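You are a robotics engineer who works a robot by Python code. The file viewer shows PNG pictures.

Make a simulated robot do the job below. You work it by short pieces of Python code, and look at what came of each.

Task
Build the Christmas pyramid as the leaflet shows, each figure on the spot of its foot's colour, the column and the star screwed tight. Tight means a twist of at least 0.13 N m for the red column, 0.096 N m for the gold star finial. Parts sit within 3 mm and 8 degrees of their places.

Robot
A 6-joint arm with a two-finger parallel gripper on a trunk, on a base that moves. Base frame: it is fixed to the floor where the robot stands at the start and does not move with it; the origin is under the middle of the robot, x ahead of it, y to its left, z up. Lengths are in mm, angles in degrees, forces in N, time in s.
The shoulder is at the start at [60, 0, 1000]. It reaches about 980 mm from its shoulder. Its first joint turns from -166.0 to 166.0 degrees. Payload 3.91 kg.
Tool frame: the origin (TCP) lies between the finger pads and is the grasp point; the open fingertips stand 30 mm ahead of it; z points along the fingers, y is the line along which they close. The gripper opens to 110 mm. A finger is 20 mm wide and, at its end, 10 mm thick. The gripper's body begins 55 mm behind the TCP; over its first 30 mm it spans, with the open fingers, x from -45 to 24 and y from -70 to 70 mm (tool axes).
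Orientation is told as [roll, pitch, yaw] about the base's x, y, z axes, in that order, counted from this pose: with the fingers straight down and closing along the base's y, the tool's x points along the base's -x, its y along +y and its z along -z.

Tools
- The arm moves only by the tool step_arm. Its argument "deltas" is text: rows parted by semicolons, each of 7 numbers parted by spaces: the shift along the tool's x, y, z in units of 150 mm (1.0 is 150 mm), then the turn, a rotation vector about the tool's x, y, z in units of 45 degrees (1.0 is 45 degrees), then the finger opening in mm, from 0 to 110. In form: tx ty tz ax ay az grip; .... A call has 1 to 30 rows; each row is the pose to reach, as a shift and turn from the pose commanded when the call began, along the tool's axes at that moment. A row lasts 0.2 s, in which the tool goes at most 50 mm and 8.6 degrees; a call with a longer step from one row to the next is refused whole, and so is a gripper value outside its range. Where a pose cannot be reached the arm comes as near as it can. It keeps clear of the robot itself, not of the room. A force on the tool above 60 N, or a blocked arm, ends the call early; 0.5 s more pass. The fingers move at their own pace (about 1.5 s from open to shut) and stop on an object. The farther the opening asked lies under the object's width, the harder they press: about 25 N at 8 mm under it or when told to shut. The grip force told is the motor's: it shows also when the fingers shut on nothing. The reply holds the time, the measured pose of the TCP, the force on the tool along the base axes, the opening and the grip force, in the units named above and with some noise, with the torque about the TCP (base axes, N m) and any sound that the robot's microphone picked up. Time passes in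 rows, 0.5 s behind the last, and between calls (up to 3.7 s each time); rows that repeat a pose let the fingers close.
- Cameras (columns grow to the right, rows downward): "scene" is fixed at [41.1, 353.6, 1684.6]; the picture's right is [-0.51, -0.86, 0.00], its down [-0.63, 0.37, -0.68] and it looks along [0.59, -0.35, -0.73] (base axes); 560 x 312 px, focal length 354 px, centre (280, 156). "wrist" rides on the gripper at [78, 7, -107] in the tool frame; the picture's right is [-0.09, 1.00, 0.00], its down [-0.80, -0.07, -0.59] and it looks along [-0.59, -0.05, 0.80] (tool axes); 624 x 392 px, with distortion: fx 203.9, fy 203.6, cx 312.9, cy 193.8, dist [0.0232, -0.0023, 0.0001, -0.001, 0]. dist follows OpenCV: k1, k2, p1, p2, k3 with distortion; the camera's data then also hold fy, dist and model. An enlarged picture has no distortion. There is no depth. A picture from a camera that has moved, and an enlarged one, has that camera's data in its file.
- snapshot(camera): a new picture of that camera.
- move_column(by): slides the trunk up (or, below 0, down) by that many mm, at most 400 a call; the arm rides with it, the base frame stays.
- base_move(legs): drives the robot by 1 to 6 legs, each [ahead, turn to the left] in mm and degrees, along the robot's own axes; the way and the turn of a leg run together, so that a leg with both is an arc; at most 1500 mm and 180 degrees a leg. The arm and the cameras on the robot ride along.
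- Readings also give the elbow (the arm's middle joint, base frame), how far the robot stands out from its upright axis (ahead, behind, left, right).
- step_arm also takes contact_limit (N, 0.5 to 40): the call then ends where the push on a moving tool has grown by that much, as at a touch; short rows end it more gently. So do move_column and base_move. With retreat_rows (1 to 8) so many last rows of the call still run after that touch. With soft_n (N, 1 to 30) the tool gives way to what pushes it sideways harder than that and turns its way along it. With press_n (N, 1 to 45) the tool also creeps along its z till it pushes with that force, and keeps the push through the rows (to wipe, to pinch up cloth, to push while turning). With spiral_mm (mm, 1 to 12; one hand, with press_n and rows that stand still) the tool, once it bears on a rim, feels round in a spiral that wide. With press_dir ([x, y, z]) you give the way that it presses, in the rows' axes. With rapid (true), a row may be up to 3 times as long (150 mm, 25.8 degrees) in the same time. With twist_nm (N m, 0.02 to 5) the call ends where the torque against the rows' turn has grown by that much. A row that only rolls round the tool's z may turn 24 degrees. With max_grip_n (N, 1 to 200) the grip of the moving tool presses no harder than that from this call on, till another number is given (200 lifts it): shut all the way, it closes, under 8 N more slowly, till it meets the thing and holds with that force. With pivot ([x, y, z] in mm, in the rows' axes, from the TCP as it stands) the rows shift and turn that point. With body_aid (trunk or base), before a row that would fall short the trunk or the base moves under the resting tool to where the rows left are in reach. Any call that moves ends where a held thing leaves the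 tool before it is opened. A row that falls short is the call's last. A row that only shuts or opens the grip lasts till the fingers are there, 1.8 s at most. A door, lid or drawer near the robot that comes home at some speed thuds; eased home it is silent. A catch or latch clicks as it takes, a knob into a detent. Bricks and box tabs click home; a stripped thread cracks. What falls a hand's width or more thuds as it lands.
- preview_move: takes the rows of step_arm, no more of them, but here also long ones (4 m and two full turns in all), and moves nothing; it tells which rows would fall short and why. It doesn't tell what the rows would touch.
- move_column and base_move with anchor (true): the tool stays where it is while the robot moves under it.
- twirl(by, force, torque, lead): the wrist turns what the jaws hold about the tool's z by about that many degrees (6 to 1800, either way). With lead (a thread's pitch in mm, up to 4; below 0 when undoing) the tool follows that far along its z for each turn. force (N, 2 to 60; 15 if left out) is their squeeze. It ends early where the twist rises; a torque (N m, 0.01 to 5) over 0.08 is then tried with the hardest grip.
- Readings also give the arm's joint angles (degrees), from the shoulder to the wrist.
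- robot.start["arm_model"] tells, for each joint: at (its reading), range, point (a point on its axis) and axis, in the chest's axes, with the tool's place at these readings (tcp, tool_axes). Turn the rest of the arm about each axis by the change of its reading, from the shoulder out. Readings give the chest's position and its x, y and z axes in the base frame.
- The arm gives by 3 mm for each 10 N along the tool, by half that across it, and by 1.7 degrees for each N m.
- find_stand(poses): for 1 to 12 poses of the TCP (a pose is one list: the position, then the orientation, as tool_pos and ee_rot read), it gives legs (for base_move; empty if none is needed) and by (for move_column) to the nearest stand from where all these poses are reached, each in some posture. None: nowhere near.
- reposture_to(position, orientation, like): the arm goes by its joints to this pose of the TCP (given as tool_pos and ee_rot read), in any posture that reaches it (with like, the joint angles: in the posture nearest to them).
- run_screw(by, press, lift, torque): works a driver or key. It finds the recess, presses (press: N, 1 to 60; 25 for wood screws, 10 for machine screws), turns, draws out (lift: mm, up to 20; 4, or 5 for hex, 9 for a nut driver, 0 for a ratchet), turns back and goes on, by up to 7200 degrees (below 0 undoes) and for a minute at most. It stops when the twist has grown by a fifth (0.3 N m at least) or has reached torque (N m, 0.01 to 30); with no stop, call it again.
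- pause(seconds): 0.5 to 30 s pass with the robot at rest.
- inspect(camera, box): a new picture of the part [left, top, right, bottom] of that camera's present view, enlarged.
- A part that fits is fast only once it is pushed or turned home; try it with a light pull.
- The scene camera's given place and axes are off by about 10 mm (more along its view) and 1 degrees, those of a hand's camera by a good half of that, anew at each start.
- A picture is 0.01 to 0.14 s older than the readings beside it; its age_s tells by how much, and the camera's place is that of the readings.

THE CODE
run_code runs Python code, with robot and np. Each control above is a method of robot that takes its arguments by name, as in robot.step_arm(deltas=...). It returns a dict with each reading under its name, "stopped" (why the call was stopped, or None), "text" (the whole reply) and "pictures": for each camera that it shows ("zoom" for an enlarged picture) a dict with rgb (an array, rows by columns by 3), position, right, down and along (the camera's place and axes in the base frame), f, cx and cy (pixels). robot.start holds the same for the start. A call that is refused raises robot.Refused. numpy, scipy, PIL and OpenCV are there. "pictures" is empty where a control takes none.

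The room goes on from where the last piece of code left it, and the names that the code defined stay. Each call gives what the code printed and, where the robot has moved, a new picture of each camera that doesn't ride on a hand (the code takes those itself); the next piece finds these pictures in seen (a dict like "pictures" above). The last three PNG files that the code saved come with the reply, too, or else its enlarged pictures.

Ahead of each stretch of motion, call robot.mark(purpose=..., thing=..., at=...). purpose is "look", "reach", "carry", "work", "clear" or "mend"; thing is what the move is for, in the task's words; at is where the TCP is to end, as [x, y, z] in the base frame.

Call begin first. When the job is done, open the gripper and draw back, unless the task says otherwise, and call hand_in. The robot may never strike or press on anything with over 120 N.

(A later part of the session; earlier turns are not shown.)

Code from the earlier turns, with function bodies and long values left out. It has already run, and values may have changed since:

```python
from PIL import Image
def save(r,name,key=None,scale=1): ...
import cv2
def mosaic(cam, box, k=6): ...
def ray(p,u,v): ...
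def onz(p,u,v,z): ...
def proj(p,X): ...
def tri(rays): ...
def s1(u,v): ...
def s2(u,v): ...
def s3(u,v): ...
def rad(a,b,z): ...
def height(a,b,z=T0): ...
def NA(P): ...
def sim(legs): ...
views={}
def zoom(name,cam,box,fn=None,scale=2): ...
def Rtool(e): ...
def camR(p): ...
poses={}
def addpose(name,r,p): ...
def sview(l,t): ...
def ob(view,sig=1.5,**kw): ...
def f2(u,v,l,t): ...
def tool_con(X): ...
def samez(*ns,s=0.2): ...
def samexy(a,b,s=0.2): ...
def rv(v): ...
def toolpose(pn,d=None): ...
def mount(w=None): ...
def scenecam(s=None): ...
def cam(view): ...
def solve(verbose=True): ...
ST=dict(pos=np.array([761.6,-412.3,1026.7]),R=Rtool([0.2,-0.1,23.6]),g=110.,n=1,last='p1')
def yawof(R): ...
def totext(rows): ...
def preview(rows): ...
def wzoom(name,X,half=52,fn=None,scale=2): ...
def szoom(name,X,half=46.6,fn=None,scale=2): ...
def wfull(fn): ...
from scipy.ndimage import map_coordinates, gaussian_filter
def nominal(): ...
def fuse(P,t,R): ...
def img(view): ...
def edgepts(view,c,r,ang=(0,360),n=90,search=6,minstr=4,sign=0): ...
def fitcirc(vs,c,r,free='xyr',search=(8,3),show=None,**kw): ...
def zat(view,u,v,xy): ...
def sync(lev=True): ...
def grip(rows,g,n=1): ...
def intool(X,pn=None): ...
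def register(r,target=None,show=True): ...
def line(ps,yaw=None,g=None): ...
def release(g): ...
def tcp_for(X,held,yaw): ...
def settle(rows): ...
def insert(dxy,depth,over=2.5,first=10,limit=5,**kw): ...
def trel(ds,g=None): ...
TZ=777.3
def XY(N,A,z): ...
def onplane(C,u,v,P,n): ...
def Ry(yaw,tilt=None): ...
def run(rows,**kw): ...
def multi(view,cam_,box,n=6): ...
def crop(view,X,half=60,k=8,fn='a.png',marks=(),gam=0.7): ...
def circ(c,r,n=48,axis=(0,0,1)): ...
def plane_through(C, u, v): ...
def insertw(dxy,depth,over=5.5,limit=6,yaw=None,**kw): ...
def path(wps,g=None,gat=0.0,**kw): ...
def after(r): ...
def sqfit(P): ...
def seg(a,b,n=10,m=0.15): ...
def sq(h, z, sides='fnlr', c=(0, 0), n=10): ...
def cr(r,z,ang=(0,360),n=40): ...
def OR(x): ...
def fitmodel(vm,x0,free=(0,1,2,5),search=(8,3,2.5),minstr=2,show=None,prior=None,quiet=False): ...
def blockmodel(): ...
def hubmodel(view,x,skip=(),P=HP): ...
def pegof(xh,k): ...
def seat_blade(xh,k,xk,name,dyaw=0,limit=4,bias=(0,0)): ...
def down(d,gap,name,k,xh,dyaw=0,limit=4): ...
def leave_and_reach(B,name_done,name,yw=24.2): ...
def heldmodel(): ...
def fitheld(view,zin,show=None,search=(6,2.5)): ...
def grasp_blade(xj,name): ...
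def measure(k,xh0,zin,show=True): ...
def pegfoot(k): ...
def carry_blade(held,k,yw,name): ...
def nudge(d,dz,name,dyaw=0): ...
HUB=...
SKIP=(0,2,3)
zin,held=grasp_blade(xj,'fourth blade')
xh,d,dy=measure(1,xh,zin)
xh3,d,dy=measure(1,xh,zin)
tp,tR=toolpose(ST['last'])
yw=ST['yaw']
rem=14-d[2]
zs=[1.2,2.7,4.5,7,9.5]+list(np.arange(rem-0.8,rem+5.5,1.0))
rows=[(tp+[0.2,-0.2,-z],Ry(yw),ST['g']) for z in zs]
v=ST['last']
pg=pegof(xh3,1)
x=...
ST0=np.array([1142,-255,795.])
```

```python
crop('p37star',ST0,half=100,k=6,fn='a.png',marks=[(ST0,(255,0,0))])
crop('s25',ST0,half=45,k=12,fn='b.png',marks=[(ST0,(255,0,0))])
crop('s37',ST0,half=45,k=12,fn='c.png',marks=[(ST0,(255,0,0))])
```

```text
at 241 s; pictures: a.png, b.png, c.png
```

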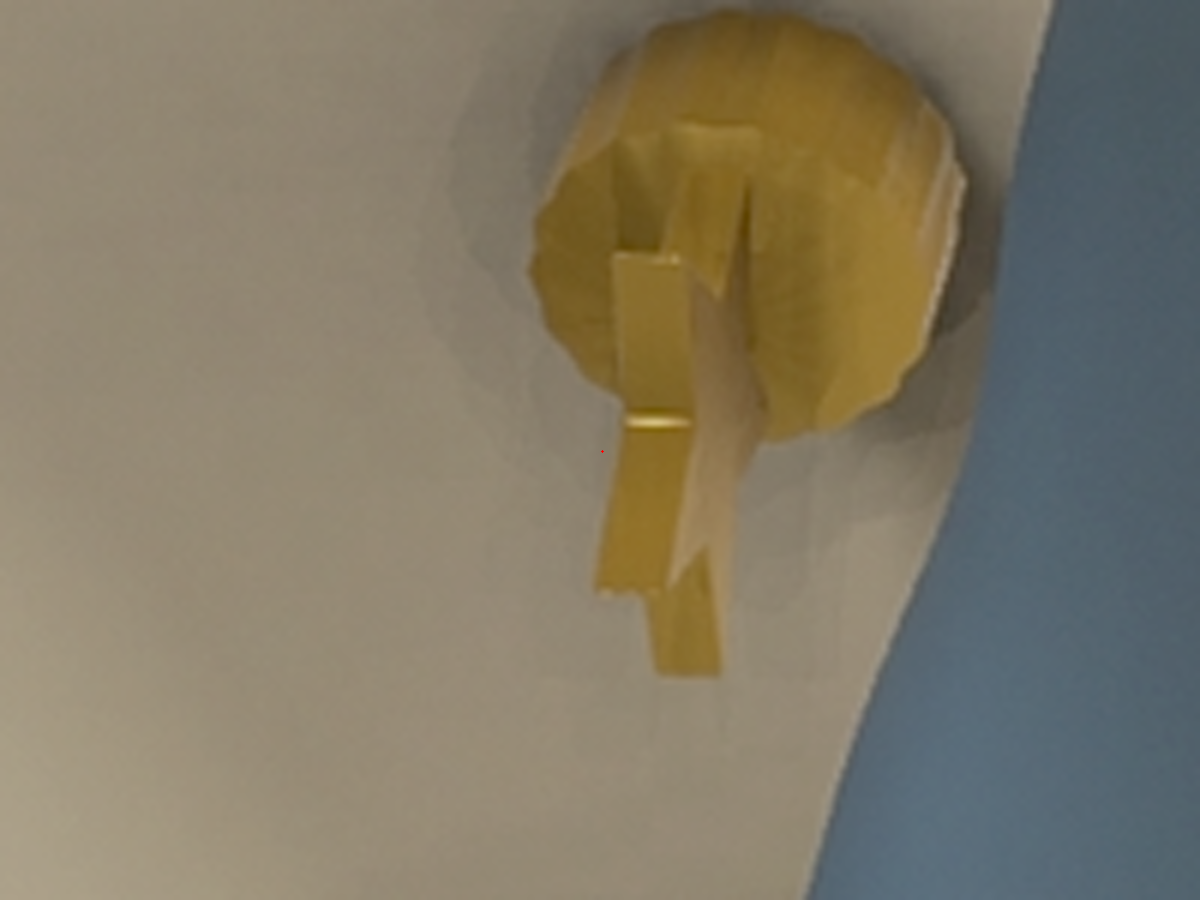

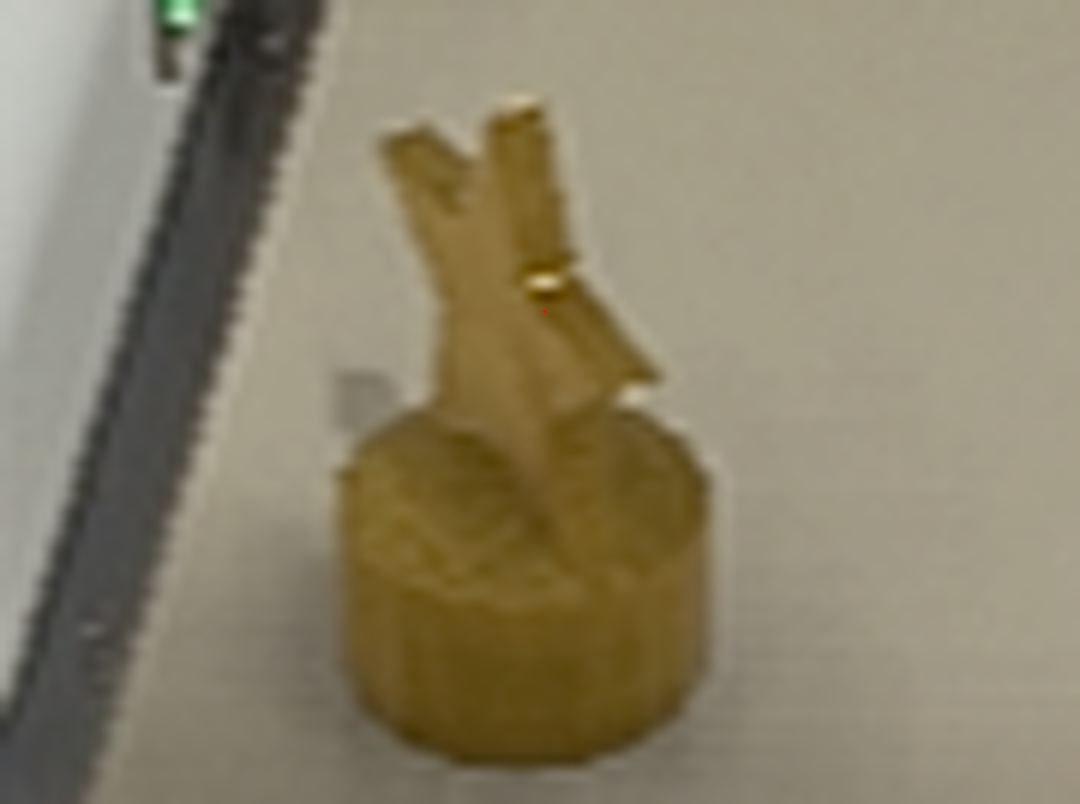

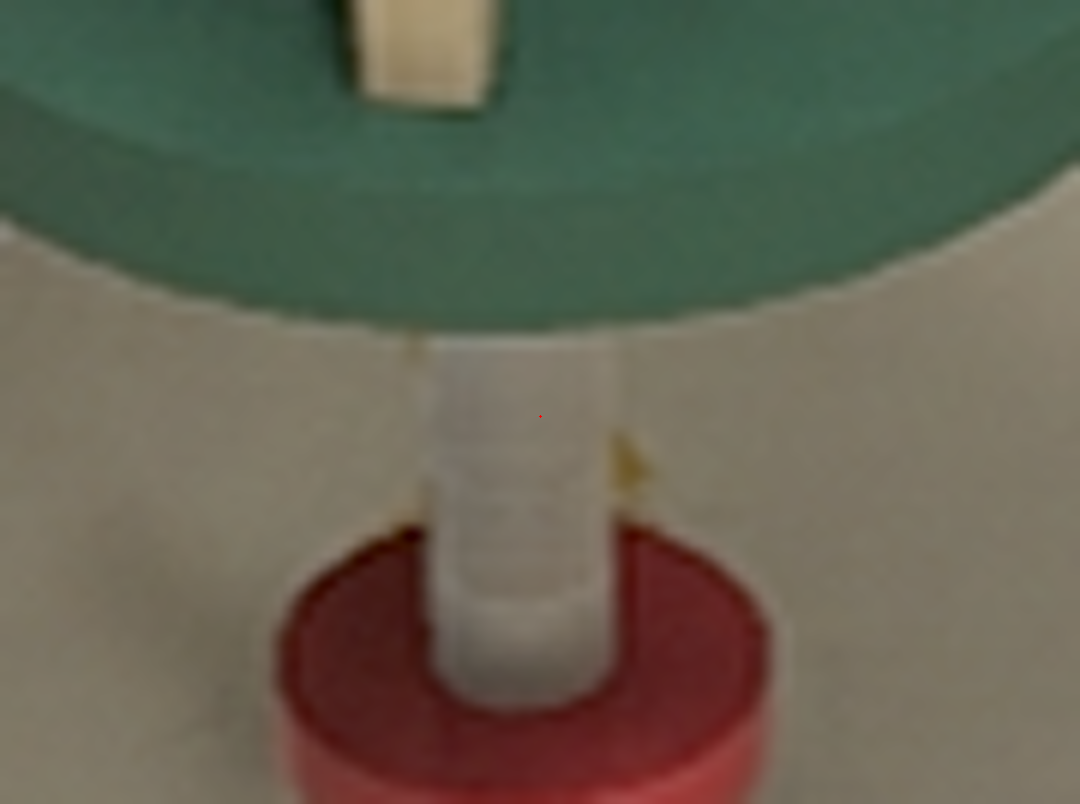

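```python
fa=crop('p37star',ST0,half=100,k=6,fn='a.png'); fb=crop('s25',ST0,half=45,k=12,fn='b.png')
for nm,a,b in [('top',(631,591),(515,107)),('near',(652,256),(638,387)),('far',(689,676),(403,132)),('inner',(658,422),(547,280))]:
    X,e=tri([ray(cam('p37star'),*fa(*a)),ray(cam('s25'),*fb(*b))]); print(nm,np.round(X,1),e)
for a in [(530,270),(545,330),(610,395),(790,440),(880,408),(920,350)]: print('toprim z=789',onz(cam('p37star'),*fa(*a),789.3))
for a in [(650,30),(740,12),(830,30),(910,85),(965,180)]: print('botrim',onz(cam('p37star'),*fa(*a),TZ))
for a in [(340,650),(400,735),(525,770),(650,735),(712,650)]: print('botrim s',onz(cam('s25'),*fb(*a),TZ))
```

```text
top [1133.9 -248.4  816.6] [0.36, 0.36]
near [1119.7 -248.1  805.9] [0.56, 0.56]
far [1148.5 -248.9  806. ] [0.37, 0.37]
inner [1130.6 -248.6  806.5] [0.25, 0.25]
toprim z=789 [1133.84 -259.34  789.3 ]
toprim z=789 [1138.   -258.98  789.3 ]
toprim z=789 [1142.45 -255.84  789.3 ]
toprim z=789 [1145.23 -246.    789.3 ]
toprim z=789 [1142.72 -240.71  789.3 ]
toprim z=789 [1138.51 -238.11  789.3 ]
botrim [1125.66 -254.29  777.3 ]
botrim [1124.21 -249.09  777.3 ]
botrim [1125.23 -244.14  777.3 ]
botrim [1128.83 -239.96  777.3 ]
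botrim [1135.35 -237.37  777.3 ]
botrim s [1140.47 -240.    777.3 ]
botrim s [1131.36 -238.93  777.3 ]
botrim s [1124.64 -243.59  777.3 ]
botrim s [1123.91 -251.64  777.3 ]
botrim s [1129.36 -258.99  777.3 ]
at 241 s; pictures: a.png, b.png
```

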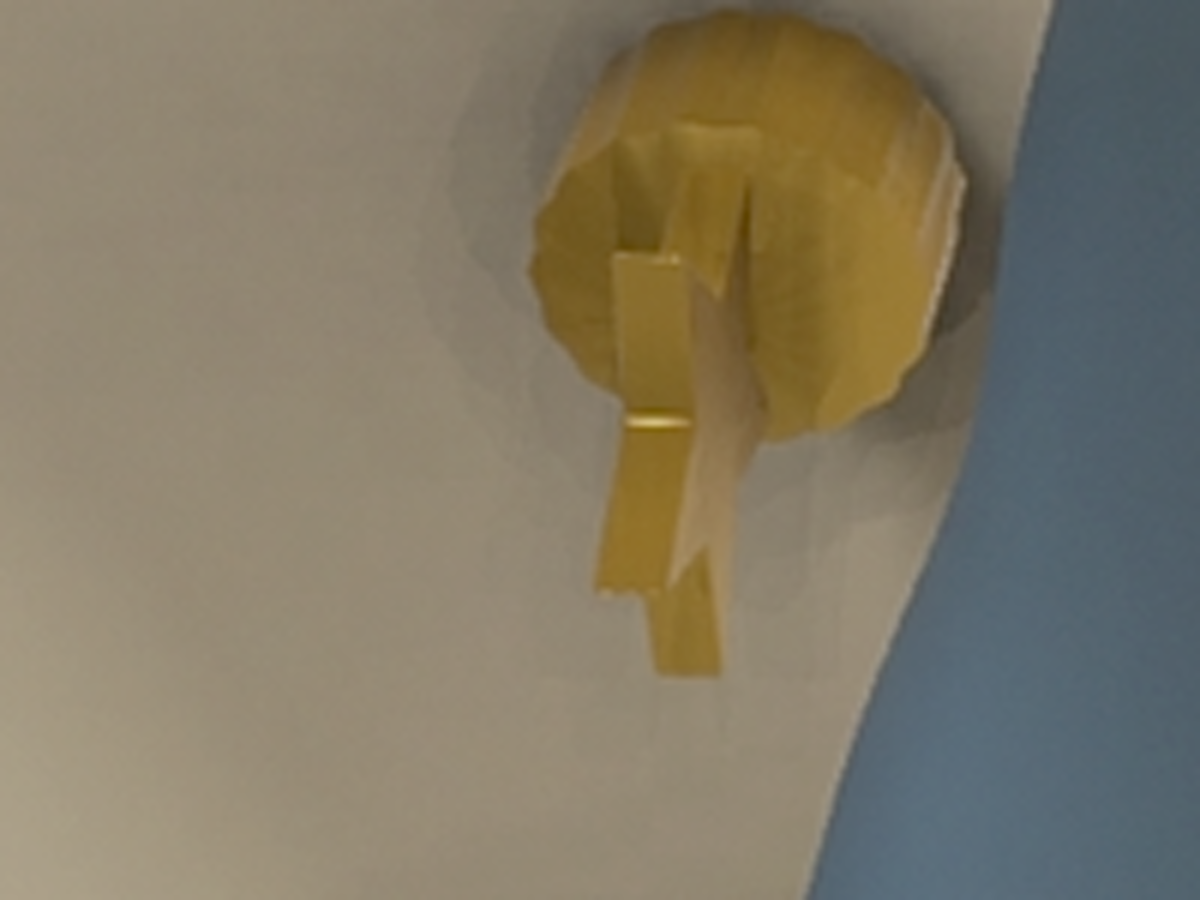

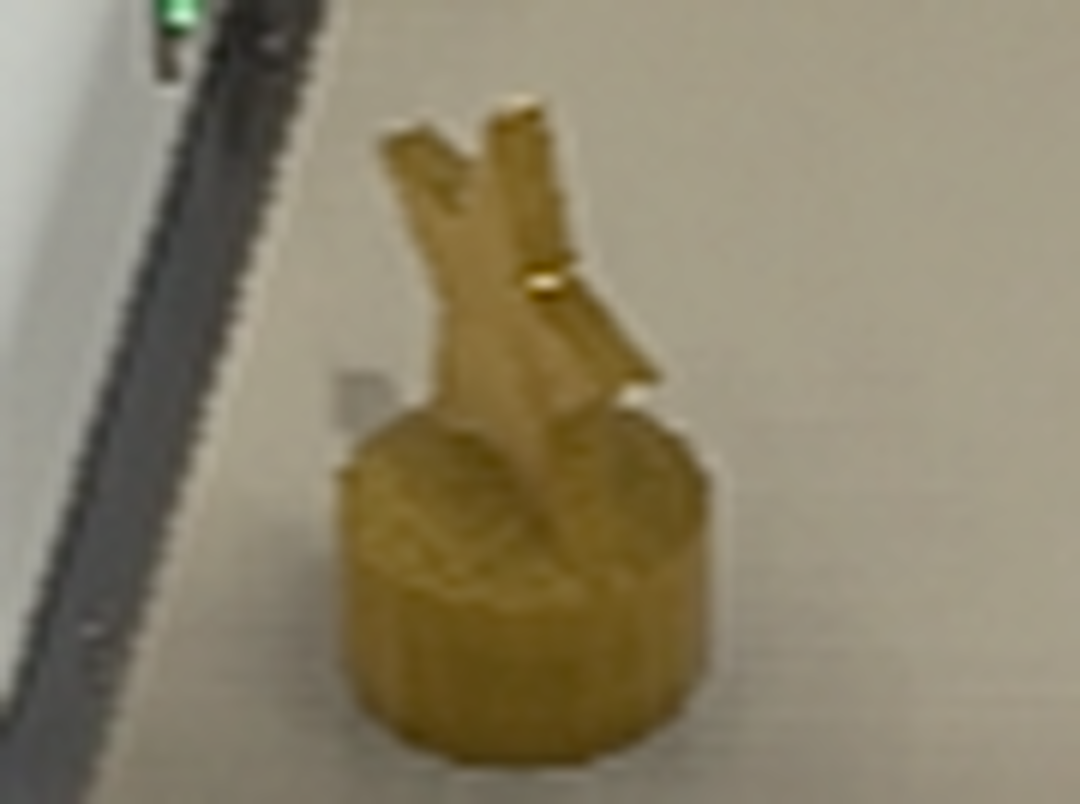

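```python
for k_,P_ in poses.items():
    if k_[1:].isdigit() and 27<=int(k_[1:])<=36: print(k_,np.round(P_['pos'],1),np.round(yawof(P_['R']),1),[kk for kk in P_ if kk not in('pos','R','img')])
STAR=np.array([1134.3,-248.5,TZ]); print(NA(STAR))
# surroundings of the star
szoom('s65star',STAR+[0,0,40],half=70,fn='a.png')
crop('s2_base',STAR,half=200,k=3,fn='b.png')
```

```text
p27 [ 991.9 -123.9  913.4] [ 0.4  0.  50.8] ['cpos', 'cR', 'target', 'r', 'rpos', 'rR']
p28 [ 766.1 -105.3  926.5] [-0.  -0.3 70. ] ['cpos', 'cR', 'target', 'r', 'rpos', 'rR']
p29 [ 764.  -105.2  864.1] [-0.  -0.3 69.9] ['cpos', 'cR', 'target', 'r', 'rpos', 'rR']
p30 [ 965.9 -155.8  935.9] [ -0.2  -0.3 100. ] ['cpos', 'cR', 'target', 'r', 'rpos', 'rR']
p31 [ 965.3 -155.4  920.8] [-0.  -0.3 99.9] ['cpos', 'cR', 'target', 'r', 'rpos', 'rR']
p32 [ 966.1 -157.9  919.1] [  0.1  -0.2 -80.3] ['cpos', 'cR', 'target', 'r', 'rpos', 'rR']
p33 [ 966.6 -156.9  918.7] [  0.4  -0.4 -28.8] ['cpos', 'cR', 'target', 'r', 'rpos', 'rR']
p34 [ 966.6 -158.1 1004.4] [  0.4  -0.5 -28.7] ['cpos', 'cR', 'target', 'r', 'rpos', 'rR']
p35 [ 795.9 -405.2  858.6] [ 0.3 -0.7  3.5] ['cpos', 'cR', 'target', 'r', 'rpos', 'rR']
p36 [ 792.6 -406.3  820.1] [0.1 0.  3.6] ['cpos', 'cR', 'target', 'r', 'rpos', 'rR']
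[ 936.45 -686.62  777.3 ]
at 241 s; pictures: a.png, b.png
```

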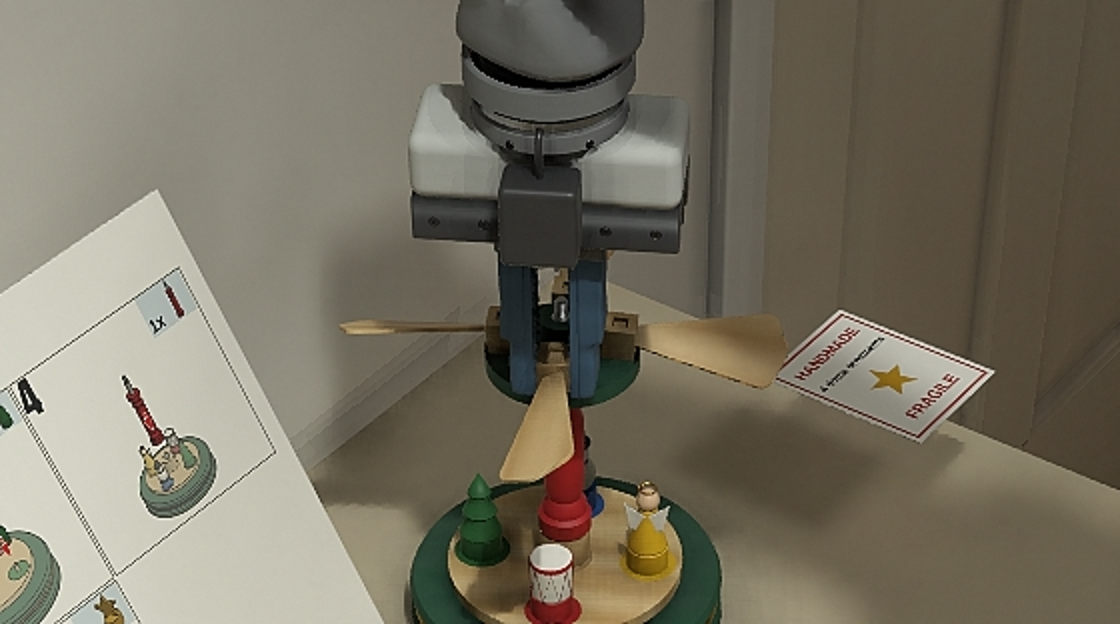

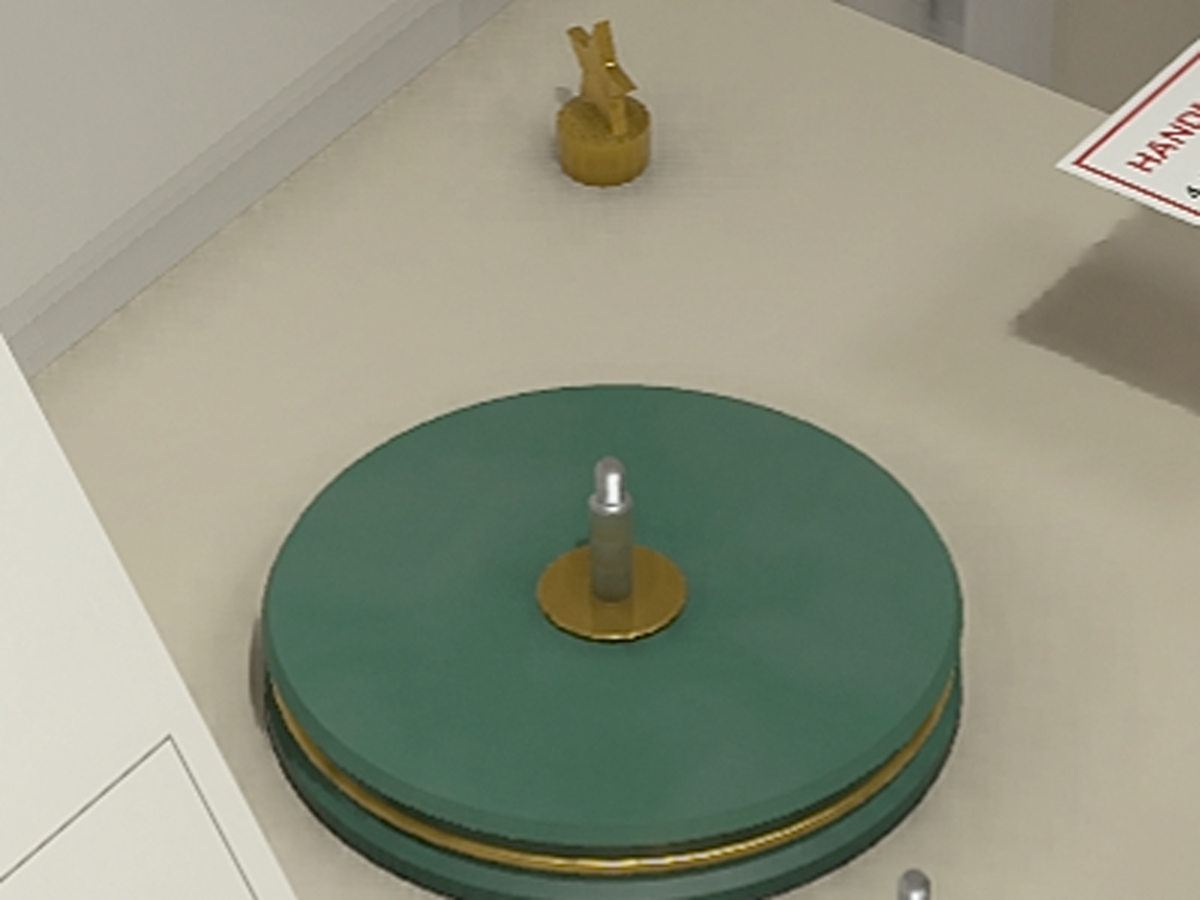

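```python
for k_ in ('p31','p32','p33'): print(k_,poses[k_]['r']['text']); print()
print(robot.start['arm_model'])
crop('s2_base',STAR,half=280,k=2,fn='b.png')
for nme in ('s2_base',):
    f_=crop(nme,STAR,half=200,k=3,fn='a.png')
    for a in [(40,378),(250,210),(510,0),(840,0),(1100,110)]: P_=onz(cam(nme),*f_(*a),TZ); print(a,np.round(P_),np.round(NA(P_)))
```

```text
p31 time_s: 89.9
tool_pos: [966.3, -155.9, 921.2]
ee_rot: [-0.1, -0.3, 99.9]
contact_force: [1.2, 2.3, -1.4]
torque: [0.04, 0.04, 0.01]
gripper_width: 23.4
grip_force: 25.0
joint angles: [10.3, 34.4, 0.0, 90.7, 0.3, 54.7, -87.1]
elbow: [650.4, -234.5, 1307.7]
joints allow a turn about the tool's z of: [260.0, -80.0]
trunk travel left (down, up): [-425.0, 185.0]
robot x, y, heading: [342.0, -315.6, 23.3]
stands out: [693.0, 260.0, 263.0, 263.0]
chest position: [344.8, -312.4, 999.8]
chest axes: [[0.9175, 0.3976, -0.0005], [-0.3976, 0.9175, -0.0002], [0.0004, 0.0004, 1.0]]
stopped in row 10: the force on the tool changed by as much as was asked; the commanded pose now lies on the row's line, as far along as the tool got

p32 time_s: 107.3
tool_pos: [967.1, -158.1, 919.2]
ee_rot: [0.1, -0.1, -80.3]
contact_force: [0.1, 0.3, -1.0]
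mean force: [-0.17, -0.1, -0.14]
torque: [-0.01, -0.03, -0.01]
gripper_width: 36.2
grip_force: 0.1
joint angles: [10.3, 34.6, 0.0, 90.7, -0.1, 54.6, 93.5]
elbow: [650.4, -234.5, 1307.7]
trunk travel left (down, up): [-425.0, 185.0]
robot x, y, heading: [342.0, -315.6, 23.3]
stands out: [693.0, 260.0, 263.0, 263.0]
chest position: [344.6, -312.6, 999.8]
chest axes: [[0.9175, 0.3976, -0.0002], [-0.3976, 0.9175, 0.0], [0.0002, 0.0001, 1.0]]
fingers rolled: 360.0
strokes: 3

p33 time_s: 160.9
tool_pos: [966.6, -157.2, 919.1]
ee_rot: [0.4, -0.4, -28.8]
contact_force: [-0.2, -0.2, 0.6]
mean force: [-0.02, -0.03, 0.1]
torque: [0.01, -0.03, 0.01]
gripper_width: 37.9
grip_force: 0.1
joint angles: [10.3, 34.5, 0.0, 91.0, 0.0, 53.9, 41.9]
elbow: [650.4, -234.5, 1307.7]
trunk travel left (down, up): [-425.0, 185.0]
robot x, y, heading: [342.0, -315.6, 23.3]
stands out: [692.0, 260.0, 263.0, 263.0]
chest position: [344.6, -312.6, 999.8]
chest axes: [[0.9175, 0.3976, -0.0002], [-0.3976, 0.9175, 0.0], [0.0002, 0.0001, 1.0]]
fingers rolled: 716.0
strokes: 6
stopped: the twist at the wrist rose to the torque asked for

{'at': [42.19, 1.87, 0.0, 120.67, -0.01, 57.45, -42.19], 'range': [[-164.0, 164.0], [-84.0, 118.0], [0.0, 0.0], [2.0, 147.0], [-164.0, 164.0], [-115.0, 115.0], [-172.0, 172.0]], 'point': [[60.0, 0.0, -159.8], [60.0, 0.0, 0.2], [62.9, -2.6, 120.1], [97.6, -34.1, 398.7], [186.6, -114.8, 366.9], [343.8, -257.2, 231.5], [343.8, -257.2, 161.5]], 'axis': [[0.0, 0.0, -1.0], [0.6715, 0.741, 0.0], [0.0, 0.0, 0.0], [0.6715, 0.741, 0.0], [0.6246, -0.5661, -0.5379], [0.6715, 0.741, -0.0001], [0.0, -0.0001, -1.0]], 'slides': [False, False, False, False, False, False, False], 'tcp': [343.8, -257.3, 26.5], 'tool_axes': [[-1.0, -0.0001, 0.0], [-0.0001, 1.0, -0.0001], [0.0, -0.0001, -1.0]]}
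(40, 378) [1126.  -97.  777.] [ 991. -545.  777.]
(250, 210) [1159. -168.  777.] [ 992. -623.  777.]
(510, 0) [1202. -261.  777.] [ 993. -726.  777.]
(840, 0) [1162. -331.  777.] [ 928. -773.  777.]
(1100, 110) [1092. -361.  777.] [ 852. -772.  777.]
at 241 s; pictures: b.png, a.png
```

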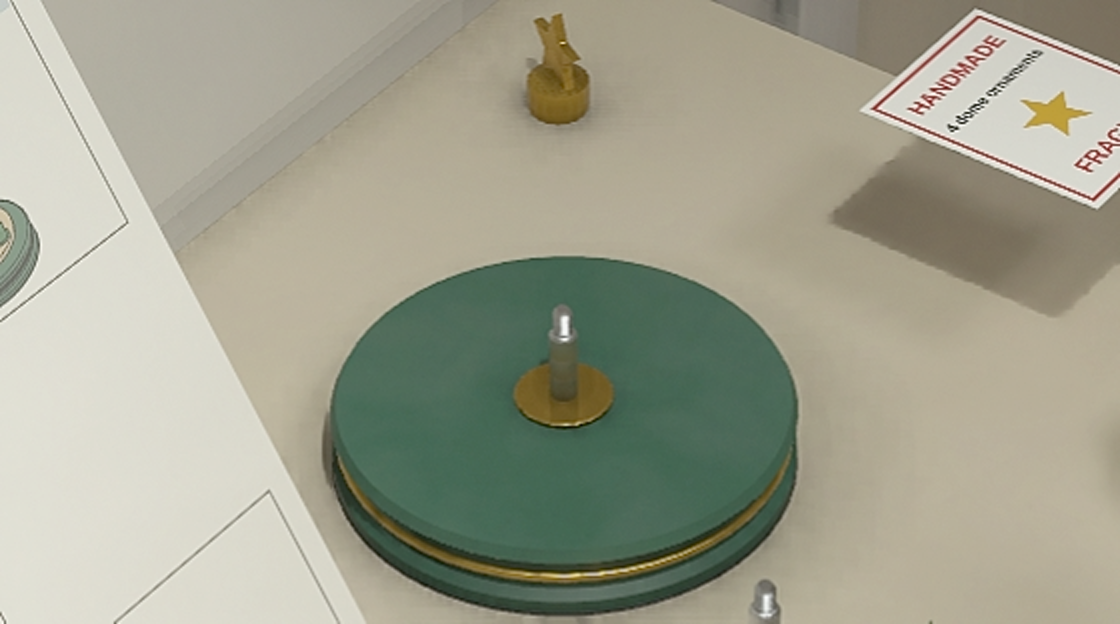

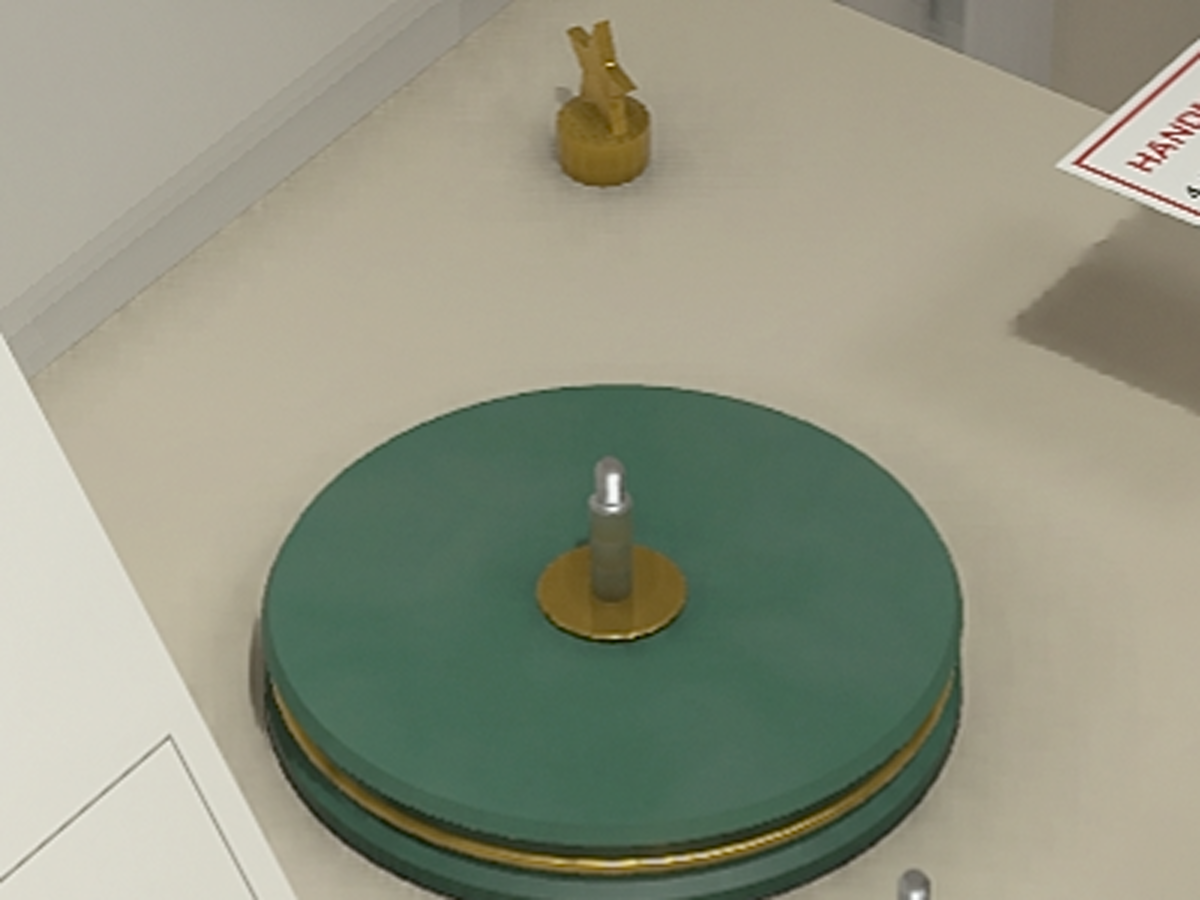

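```python
for k_,P_ in poses.items():
    if 'img' in P_: print(k_,np.round(P_['pos']),round(yawof(P_['R'])[2]),end=' | ')
def showw(pn,fn):
    im=poses[pn]['img']['rgb']; Image.fromarray(cv2.resize((255*(im/255.)**0.8).astype(np.uint8),None,fx=2,fy=2,interpolation=cv2.INTER_CUBIC)).save(fn)
showw('p37','a.png'); showw('p34','b.png'); showw('p27','c.png')
```

```text
p2 [ 718. -282.  879.] 24 | p3 [ 719. -281.  815.] 24 | p4 [ 968. -156.  890.] 24 | p5 [ 967. -157.  844.] 24 | p6 [ 966. -156.  894.] 24 | p7 [ 716. -453.  865.] 24 | p8 [ 718. -452.  811.] 24 | p9 [ 937. -128.  870.] 24 | p10 [ 936. -131.  845.] 24 | p11 [ 936. -131.  845.] 24 | p12 [ 938. -130.  898.] 24 | p13 [662. 305. 878.] 80 | p14 [661. 307. 809.] 80 | p15 [ 945. -188.  872.] 44 | p16 [ 942. -188.  843.] 44 | p17 [ 941. -188.  905.] 44 | p18 [578. 417. 873.] 114 | p19 [580. 415. 811.] 114 | p20 [ 994. -190.  872.] 74 | p21 [ 996. -188.  845.] 74 | p22 [ 996. -188.  911.] 74 | p23 [ 802. -189.  877.] 26 | p24 [ 801. -185.  811.] 26 | p25 [ 991. -125.  871.] 51 | p26 [ 992. -123.  845.] 51 | p27 [ 992. -124.  913.] 51 | p28 [ 766. -105.  926.] 70 | p29 [ 764. -105.  864.] 70 | p30 [ 966. -156.  936.] 100 | p31 [ 965. -155.  921.] 100 | p32 [ 966. -158.  919.] -80 | p33 [ 967. -157.  919.] -29 | p34 [ 967. -158. 1004.] -29 | p35 [ 796. -405.  859.] 3 | p36 [ 793. -406.  820.] 4 | p37 [ 965. -156. 1009.] 7 | p38 [ 965. -157.  965.] 7 | p39 [ 966. -158. 1009.] 7 | p40 [704.  39. 868.] 24 | p41 [705.  39. 821.] 24 | p42 [ 981. -134.  986.] 52 | p43 [ 982. -137.  976.] 52 | p44 [ 982. -135.  979.] 52 | p45 [ 982. -136.  962.] 52 | p46 [ 983. -135. 1007.] 52 | p47 [683.  86. 866.] 24 | p48 [684.  85. 821.] 24 | p49 [ 952. -178.  979.] -126 | p50 [ 950. -179.  982.] -126 | p51 [ 949. -179.  963.] -126 | p52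 [ 949. -179. 1003.] -126 | p53 [666. 133. 866.] 24 | p54 [662. 129. 822.] 24 | p55 [ 985. -174.  984.] -36 | p56 [ 986. -172.  981.] -37 | p57 [ 987. -172.  974.] -37 | p58 [ 986. -172.  963.] -37 | p59 [ 986. -172. 1006.] -37 | p60 [642. 177. 866.] 24 | p61 [644. 177. 822.] 24 | p62 [ 942. -140.  983.] 144 | p63 [ 944. -140.  982.] 144 | p64 [ 944. -141.  976.] 143 | p65 [ 944. -141.  963.] 144 | def wfull(fn): Image.fromarray(poses[ST['last']]['img']['rgb']).resize((1248,784),Image.BICUBIC).save(fn)

at 241 s; pictures: a.png, b.png, c.png
```

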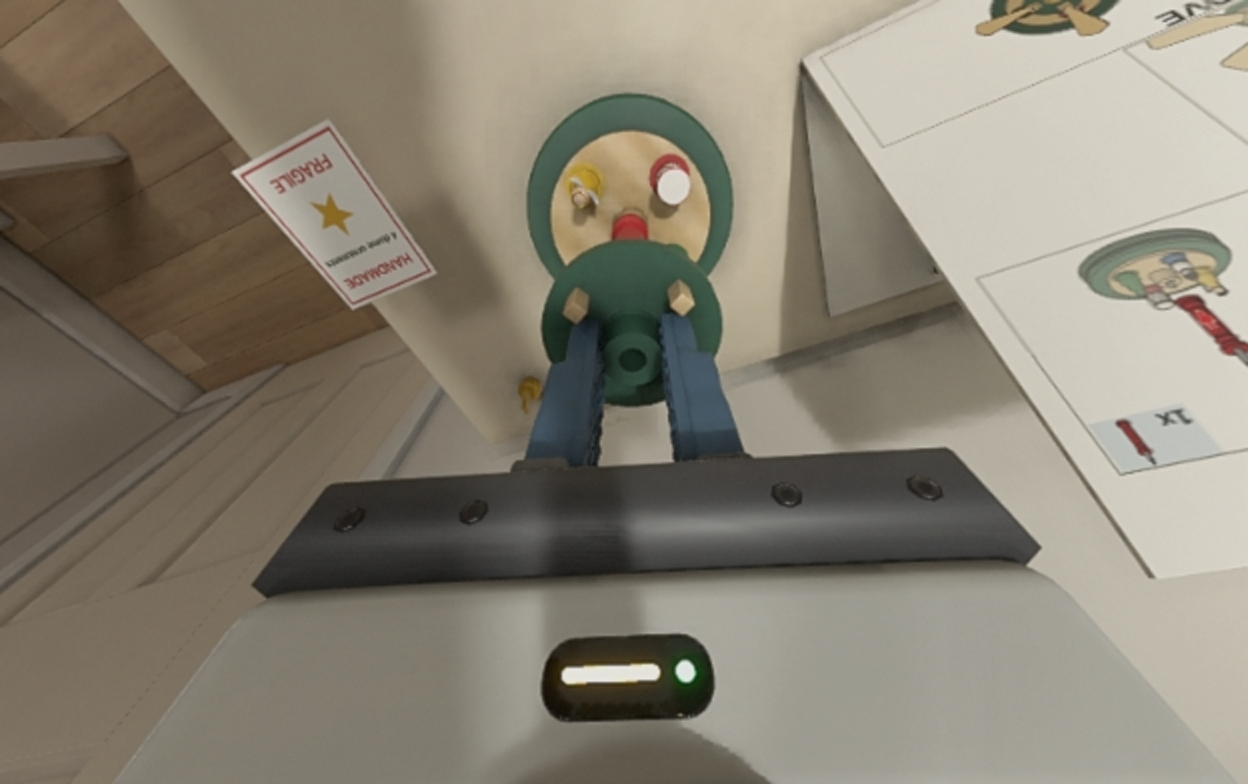

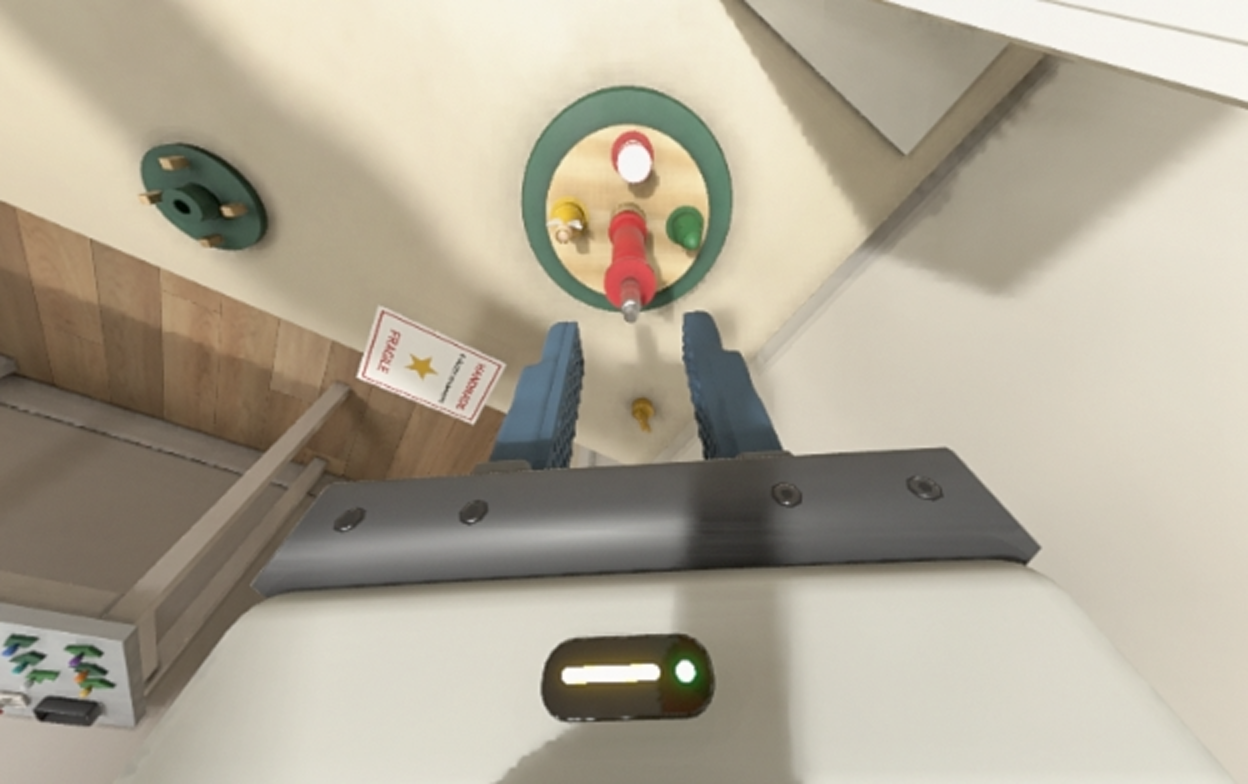

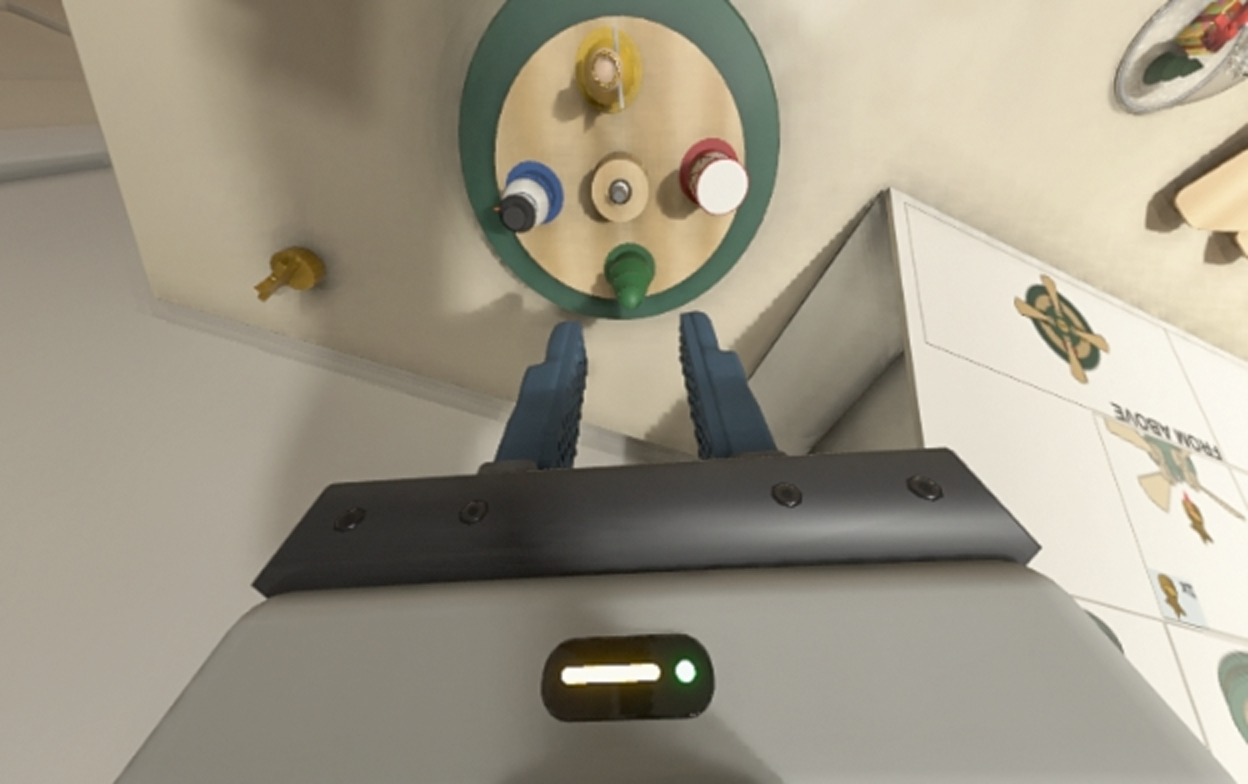

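```python
import matplotlib
```

```text
Traceback (most recent call last):
  File "code96", line 1, in <module>
    import matplotlib
ModuleNotFoundError: No module named 'matplotlib'
at 241 s; pictures: none, as the robot has not moved
```

```python
def wcam(pn):
    w=dict(poses[pn]['img']); tp,tR=toolpose(pn); mt,mR=mount(); R=tR@mR
    w.update(position=tp+tR@mt,right=R[:,0],down=R[:,1],along=R[:,2]); return w
def strip(C,rgb,sc,A0,A1):
    As=np.linspace(A0,A1,60); Ns=np.arange(960,1100,0.5)
    out=np.zeros((len(As),len(Ns),3))
    for i,A in enumerate(As):
        Pn=np.array([XY(N,A,TZ) for N in Ns]); uv=np.atleast_2d(proj(C,Pn))/sc
        for c in range(3): out[i,:,c]=map_coordinates(rgb[...,c].astype(float),[uv[:,1]-.5,uv[:,0]-.5],order=1)
    return out
S_=[('s2_base',cam('s2_base'),views['s2_base']['rgb'],2,-700,-560),('p27',wcam('p27'),poses['p27']['img']['rgb'],1,-700,-600),('p34',wcam('p34'),poses['p34']['img']['rgb'],1,-560,-450),('p22',wcam('p22'),poses['p22']['img']['rgb'],1,-740,-640),('p21',wcam('p21'),poses['p21']['img']['rgb'],1,-740,-640),('p26',wcam('p26'),poses['p26']['img']['rgb'],1,-740,-640)]
ims=[]
for nme,C,rgb,sc,A0,A1 in S_:
    o=strip(C,rgb,sc,A0,A1); m=np.median(o); o=np.clip((o-m)*4+128,0,255); ims.append(o); ims.append(np.zeros((2,o.shape[1],3))); print(nme,NA(C['position']))
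im=cv2.resize(np.vstack(ims).astype(np.uint8),None,fx=4,fy=2,interpolation=cv2.INTER_CUBIC)
for N in range(960,1100,10): cv2.putText(im,str(N),(int((N-960)*8),10),0,0.35,(255,0,0)); cv2.line(im,(int((N-960)*8),0),(int((N-960)*8),18),(255,0,0))
Image.fromarray(im).save('a.png')
tp,tR=toolpose(ST['last']); szoom('s65wrist',tp+[0,0,150],half=93,fn='b.png')
```

```text
s2_base [ 186.8   307.08 1675.41]
p27 [ 787.73 -545.96 1018.03]
p34 [ 775.99 -473.18 1108.34]
p22 [ 764.29 -652.61  987.29]
p21 [ 764.92 -653.33  920.96]
p26 [ 787.9  -545.57  949.41]
at 241 s; pictures: a.png, b.png
```

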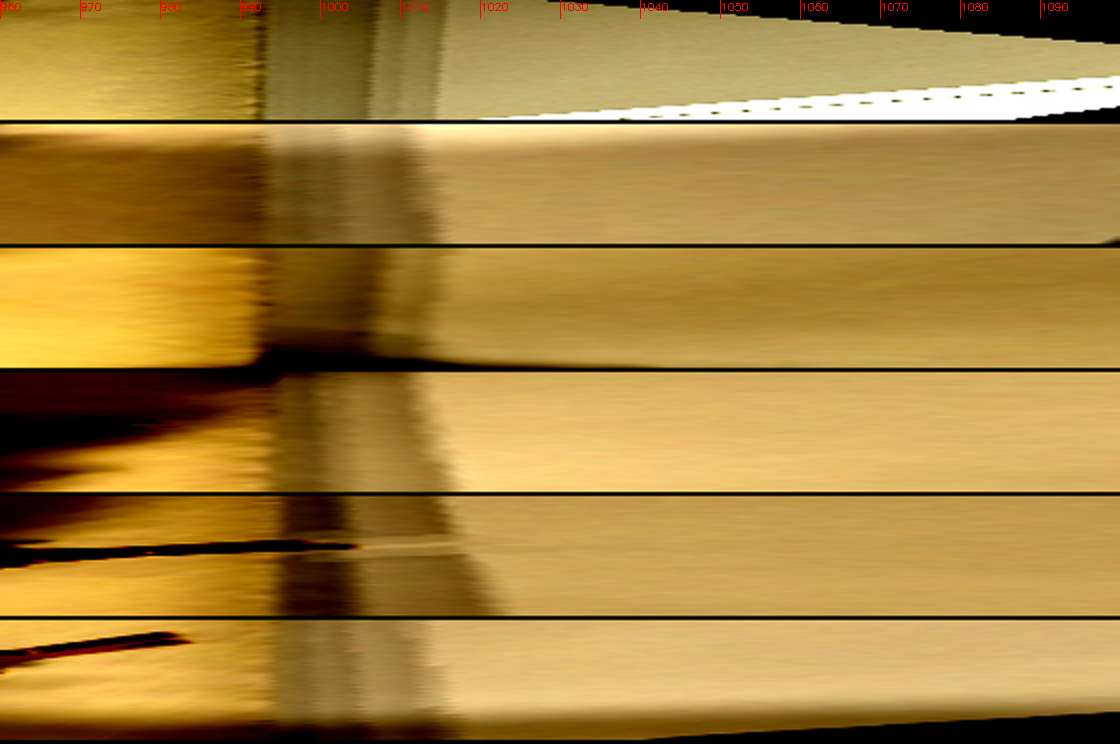

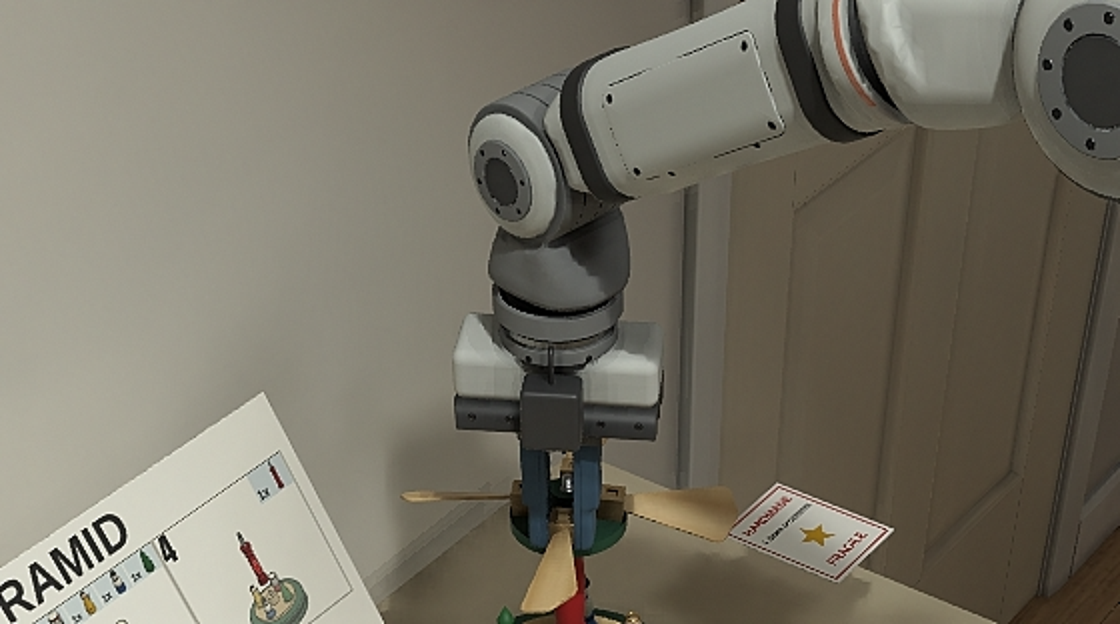

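```python
print([ (k_,views[k_]['pose'],round(yawof(poses[views[k_]['pose']]['R'])[2])) for k_ in views if views[k_].get('scene') and views[k_].get('pose') in poses])
def handmarks(view,fn):
    v=views[view]; pn=v['pose']; tp,tR=toolpose(pn); C=cam(view); sc=v.get('sc',2)
    im=cv2.resize((255*(v['rgb']/255.)**0.7).astype(np.uint8),None,fx=sc,fy=sc,interpolation=cv2.INTER_CUBIC)
    for P_,col in [((78,7,-107),(255,0,0)),((0,0,0),(255,255,0)),((24,70,-55),(0,255,0)),((24,-70,-55),(0,255,0)),((-45,70,-55),(0,255,255)),((-45,-70,-55),(0,255,255))]:
        p=proj(C,tp+tR@np.array(P_,float)); cv2.circle(im,(int(p[0]),int(p[1])),4,col,-1)
    Image.fromarray(im).save(fn)
handmarks('sp58','a.png'); handmarks('sp45','b.png'); handmarks('sp51','c.png')
```

```text
[('s1_hand', 'p1', 24), ('m4', 'p0', 0), ('s2_hand', 'p2', 24), ('s2_base', 'p2', 24), ('s3_hand', 'p3', 24), ('s4_hand', 'p4', 24), ('s5_hand', 'p5', 24), ('s6_plate', 'p6', 24), ('s7_hand', 'p7', 24), ('s9', 'p9', 24), ('s10', 'p10', 24), ('s11', 'p11', 24), ('s11_angel', 'p11', 24), ('s13snow', 'p13', 80), ('s15', 'p15', 44), ('s16', 'p16', 44), ('s18', 'p18', 114), ('s19', 'p19', 114), ('s20', 'p20', 74), ('s21', 'p21', 74), ('s23', 'p23', 26), ('s25', 'p25', 51), ('s26', 'p26', 51), ('s28', 'p28', 70), ('s29', 'p29', 70), ('s30', 'p30', 100), ('s31', 'p31', 100), ('s32', 'p32', -80), ('s33', 'p33', -29), ('s34', 'p34', -29), ('s37', 'p37', 7), ('s38', 'p38', 7), ('s38b1', 'p38', 7), ('s38b4', 'p38', 7), ('s39', 'p39', 7), ('sp42', 'p42', 52), ('sp43', 'p43', 52), ('sp45', 'p45', 52), ('sp46', 'p46', 52), ('sp49', 'p49', -126), ('sp50', 'p50', -126), ('sp51', 'p51', -126), ('sp52', 'p52', -126), ('sp55', 'p55', -36), ('sp56', 'p56', -37), ('sp57', 'p57', -37), ('sp58', 'p58', -37), ('sp59', 'p59', -37), ('sp62',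 'p62', 144), ('sp63', 'p63', 144), ('sp64', 'p64', 143), ('sp65', 'p65', 144), ('s65star', 'p65', 144), ('s65wrist', 'p65', 144)]
at 241 s; pictures: a.png, b.png, c.png
```

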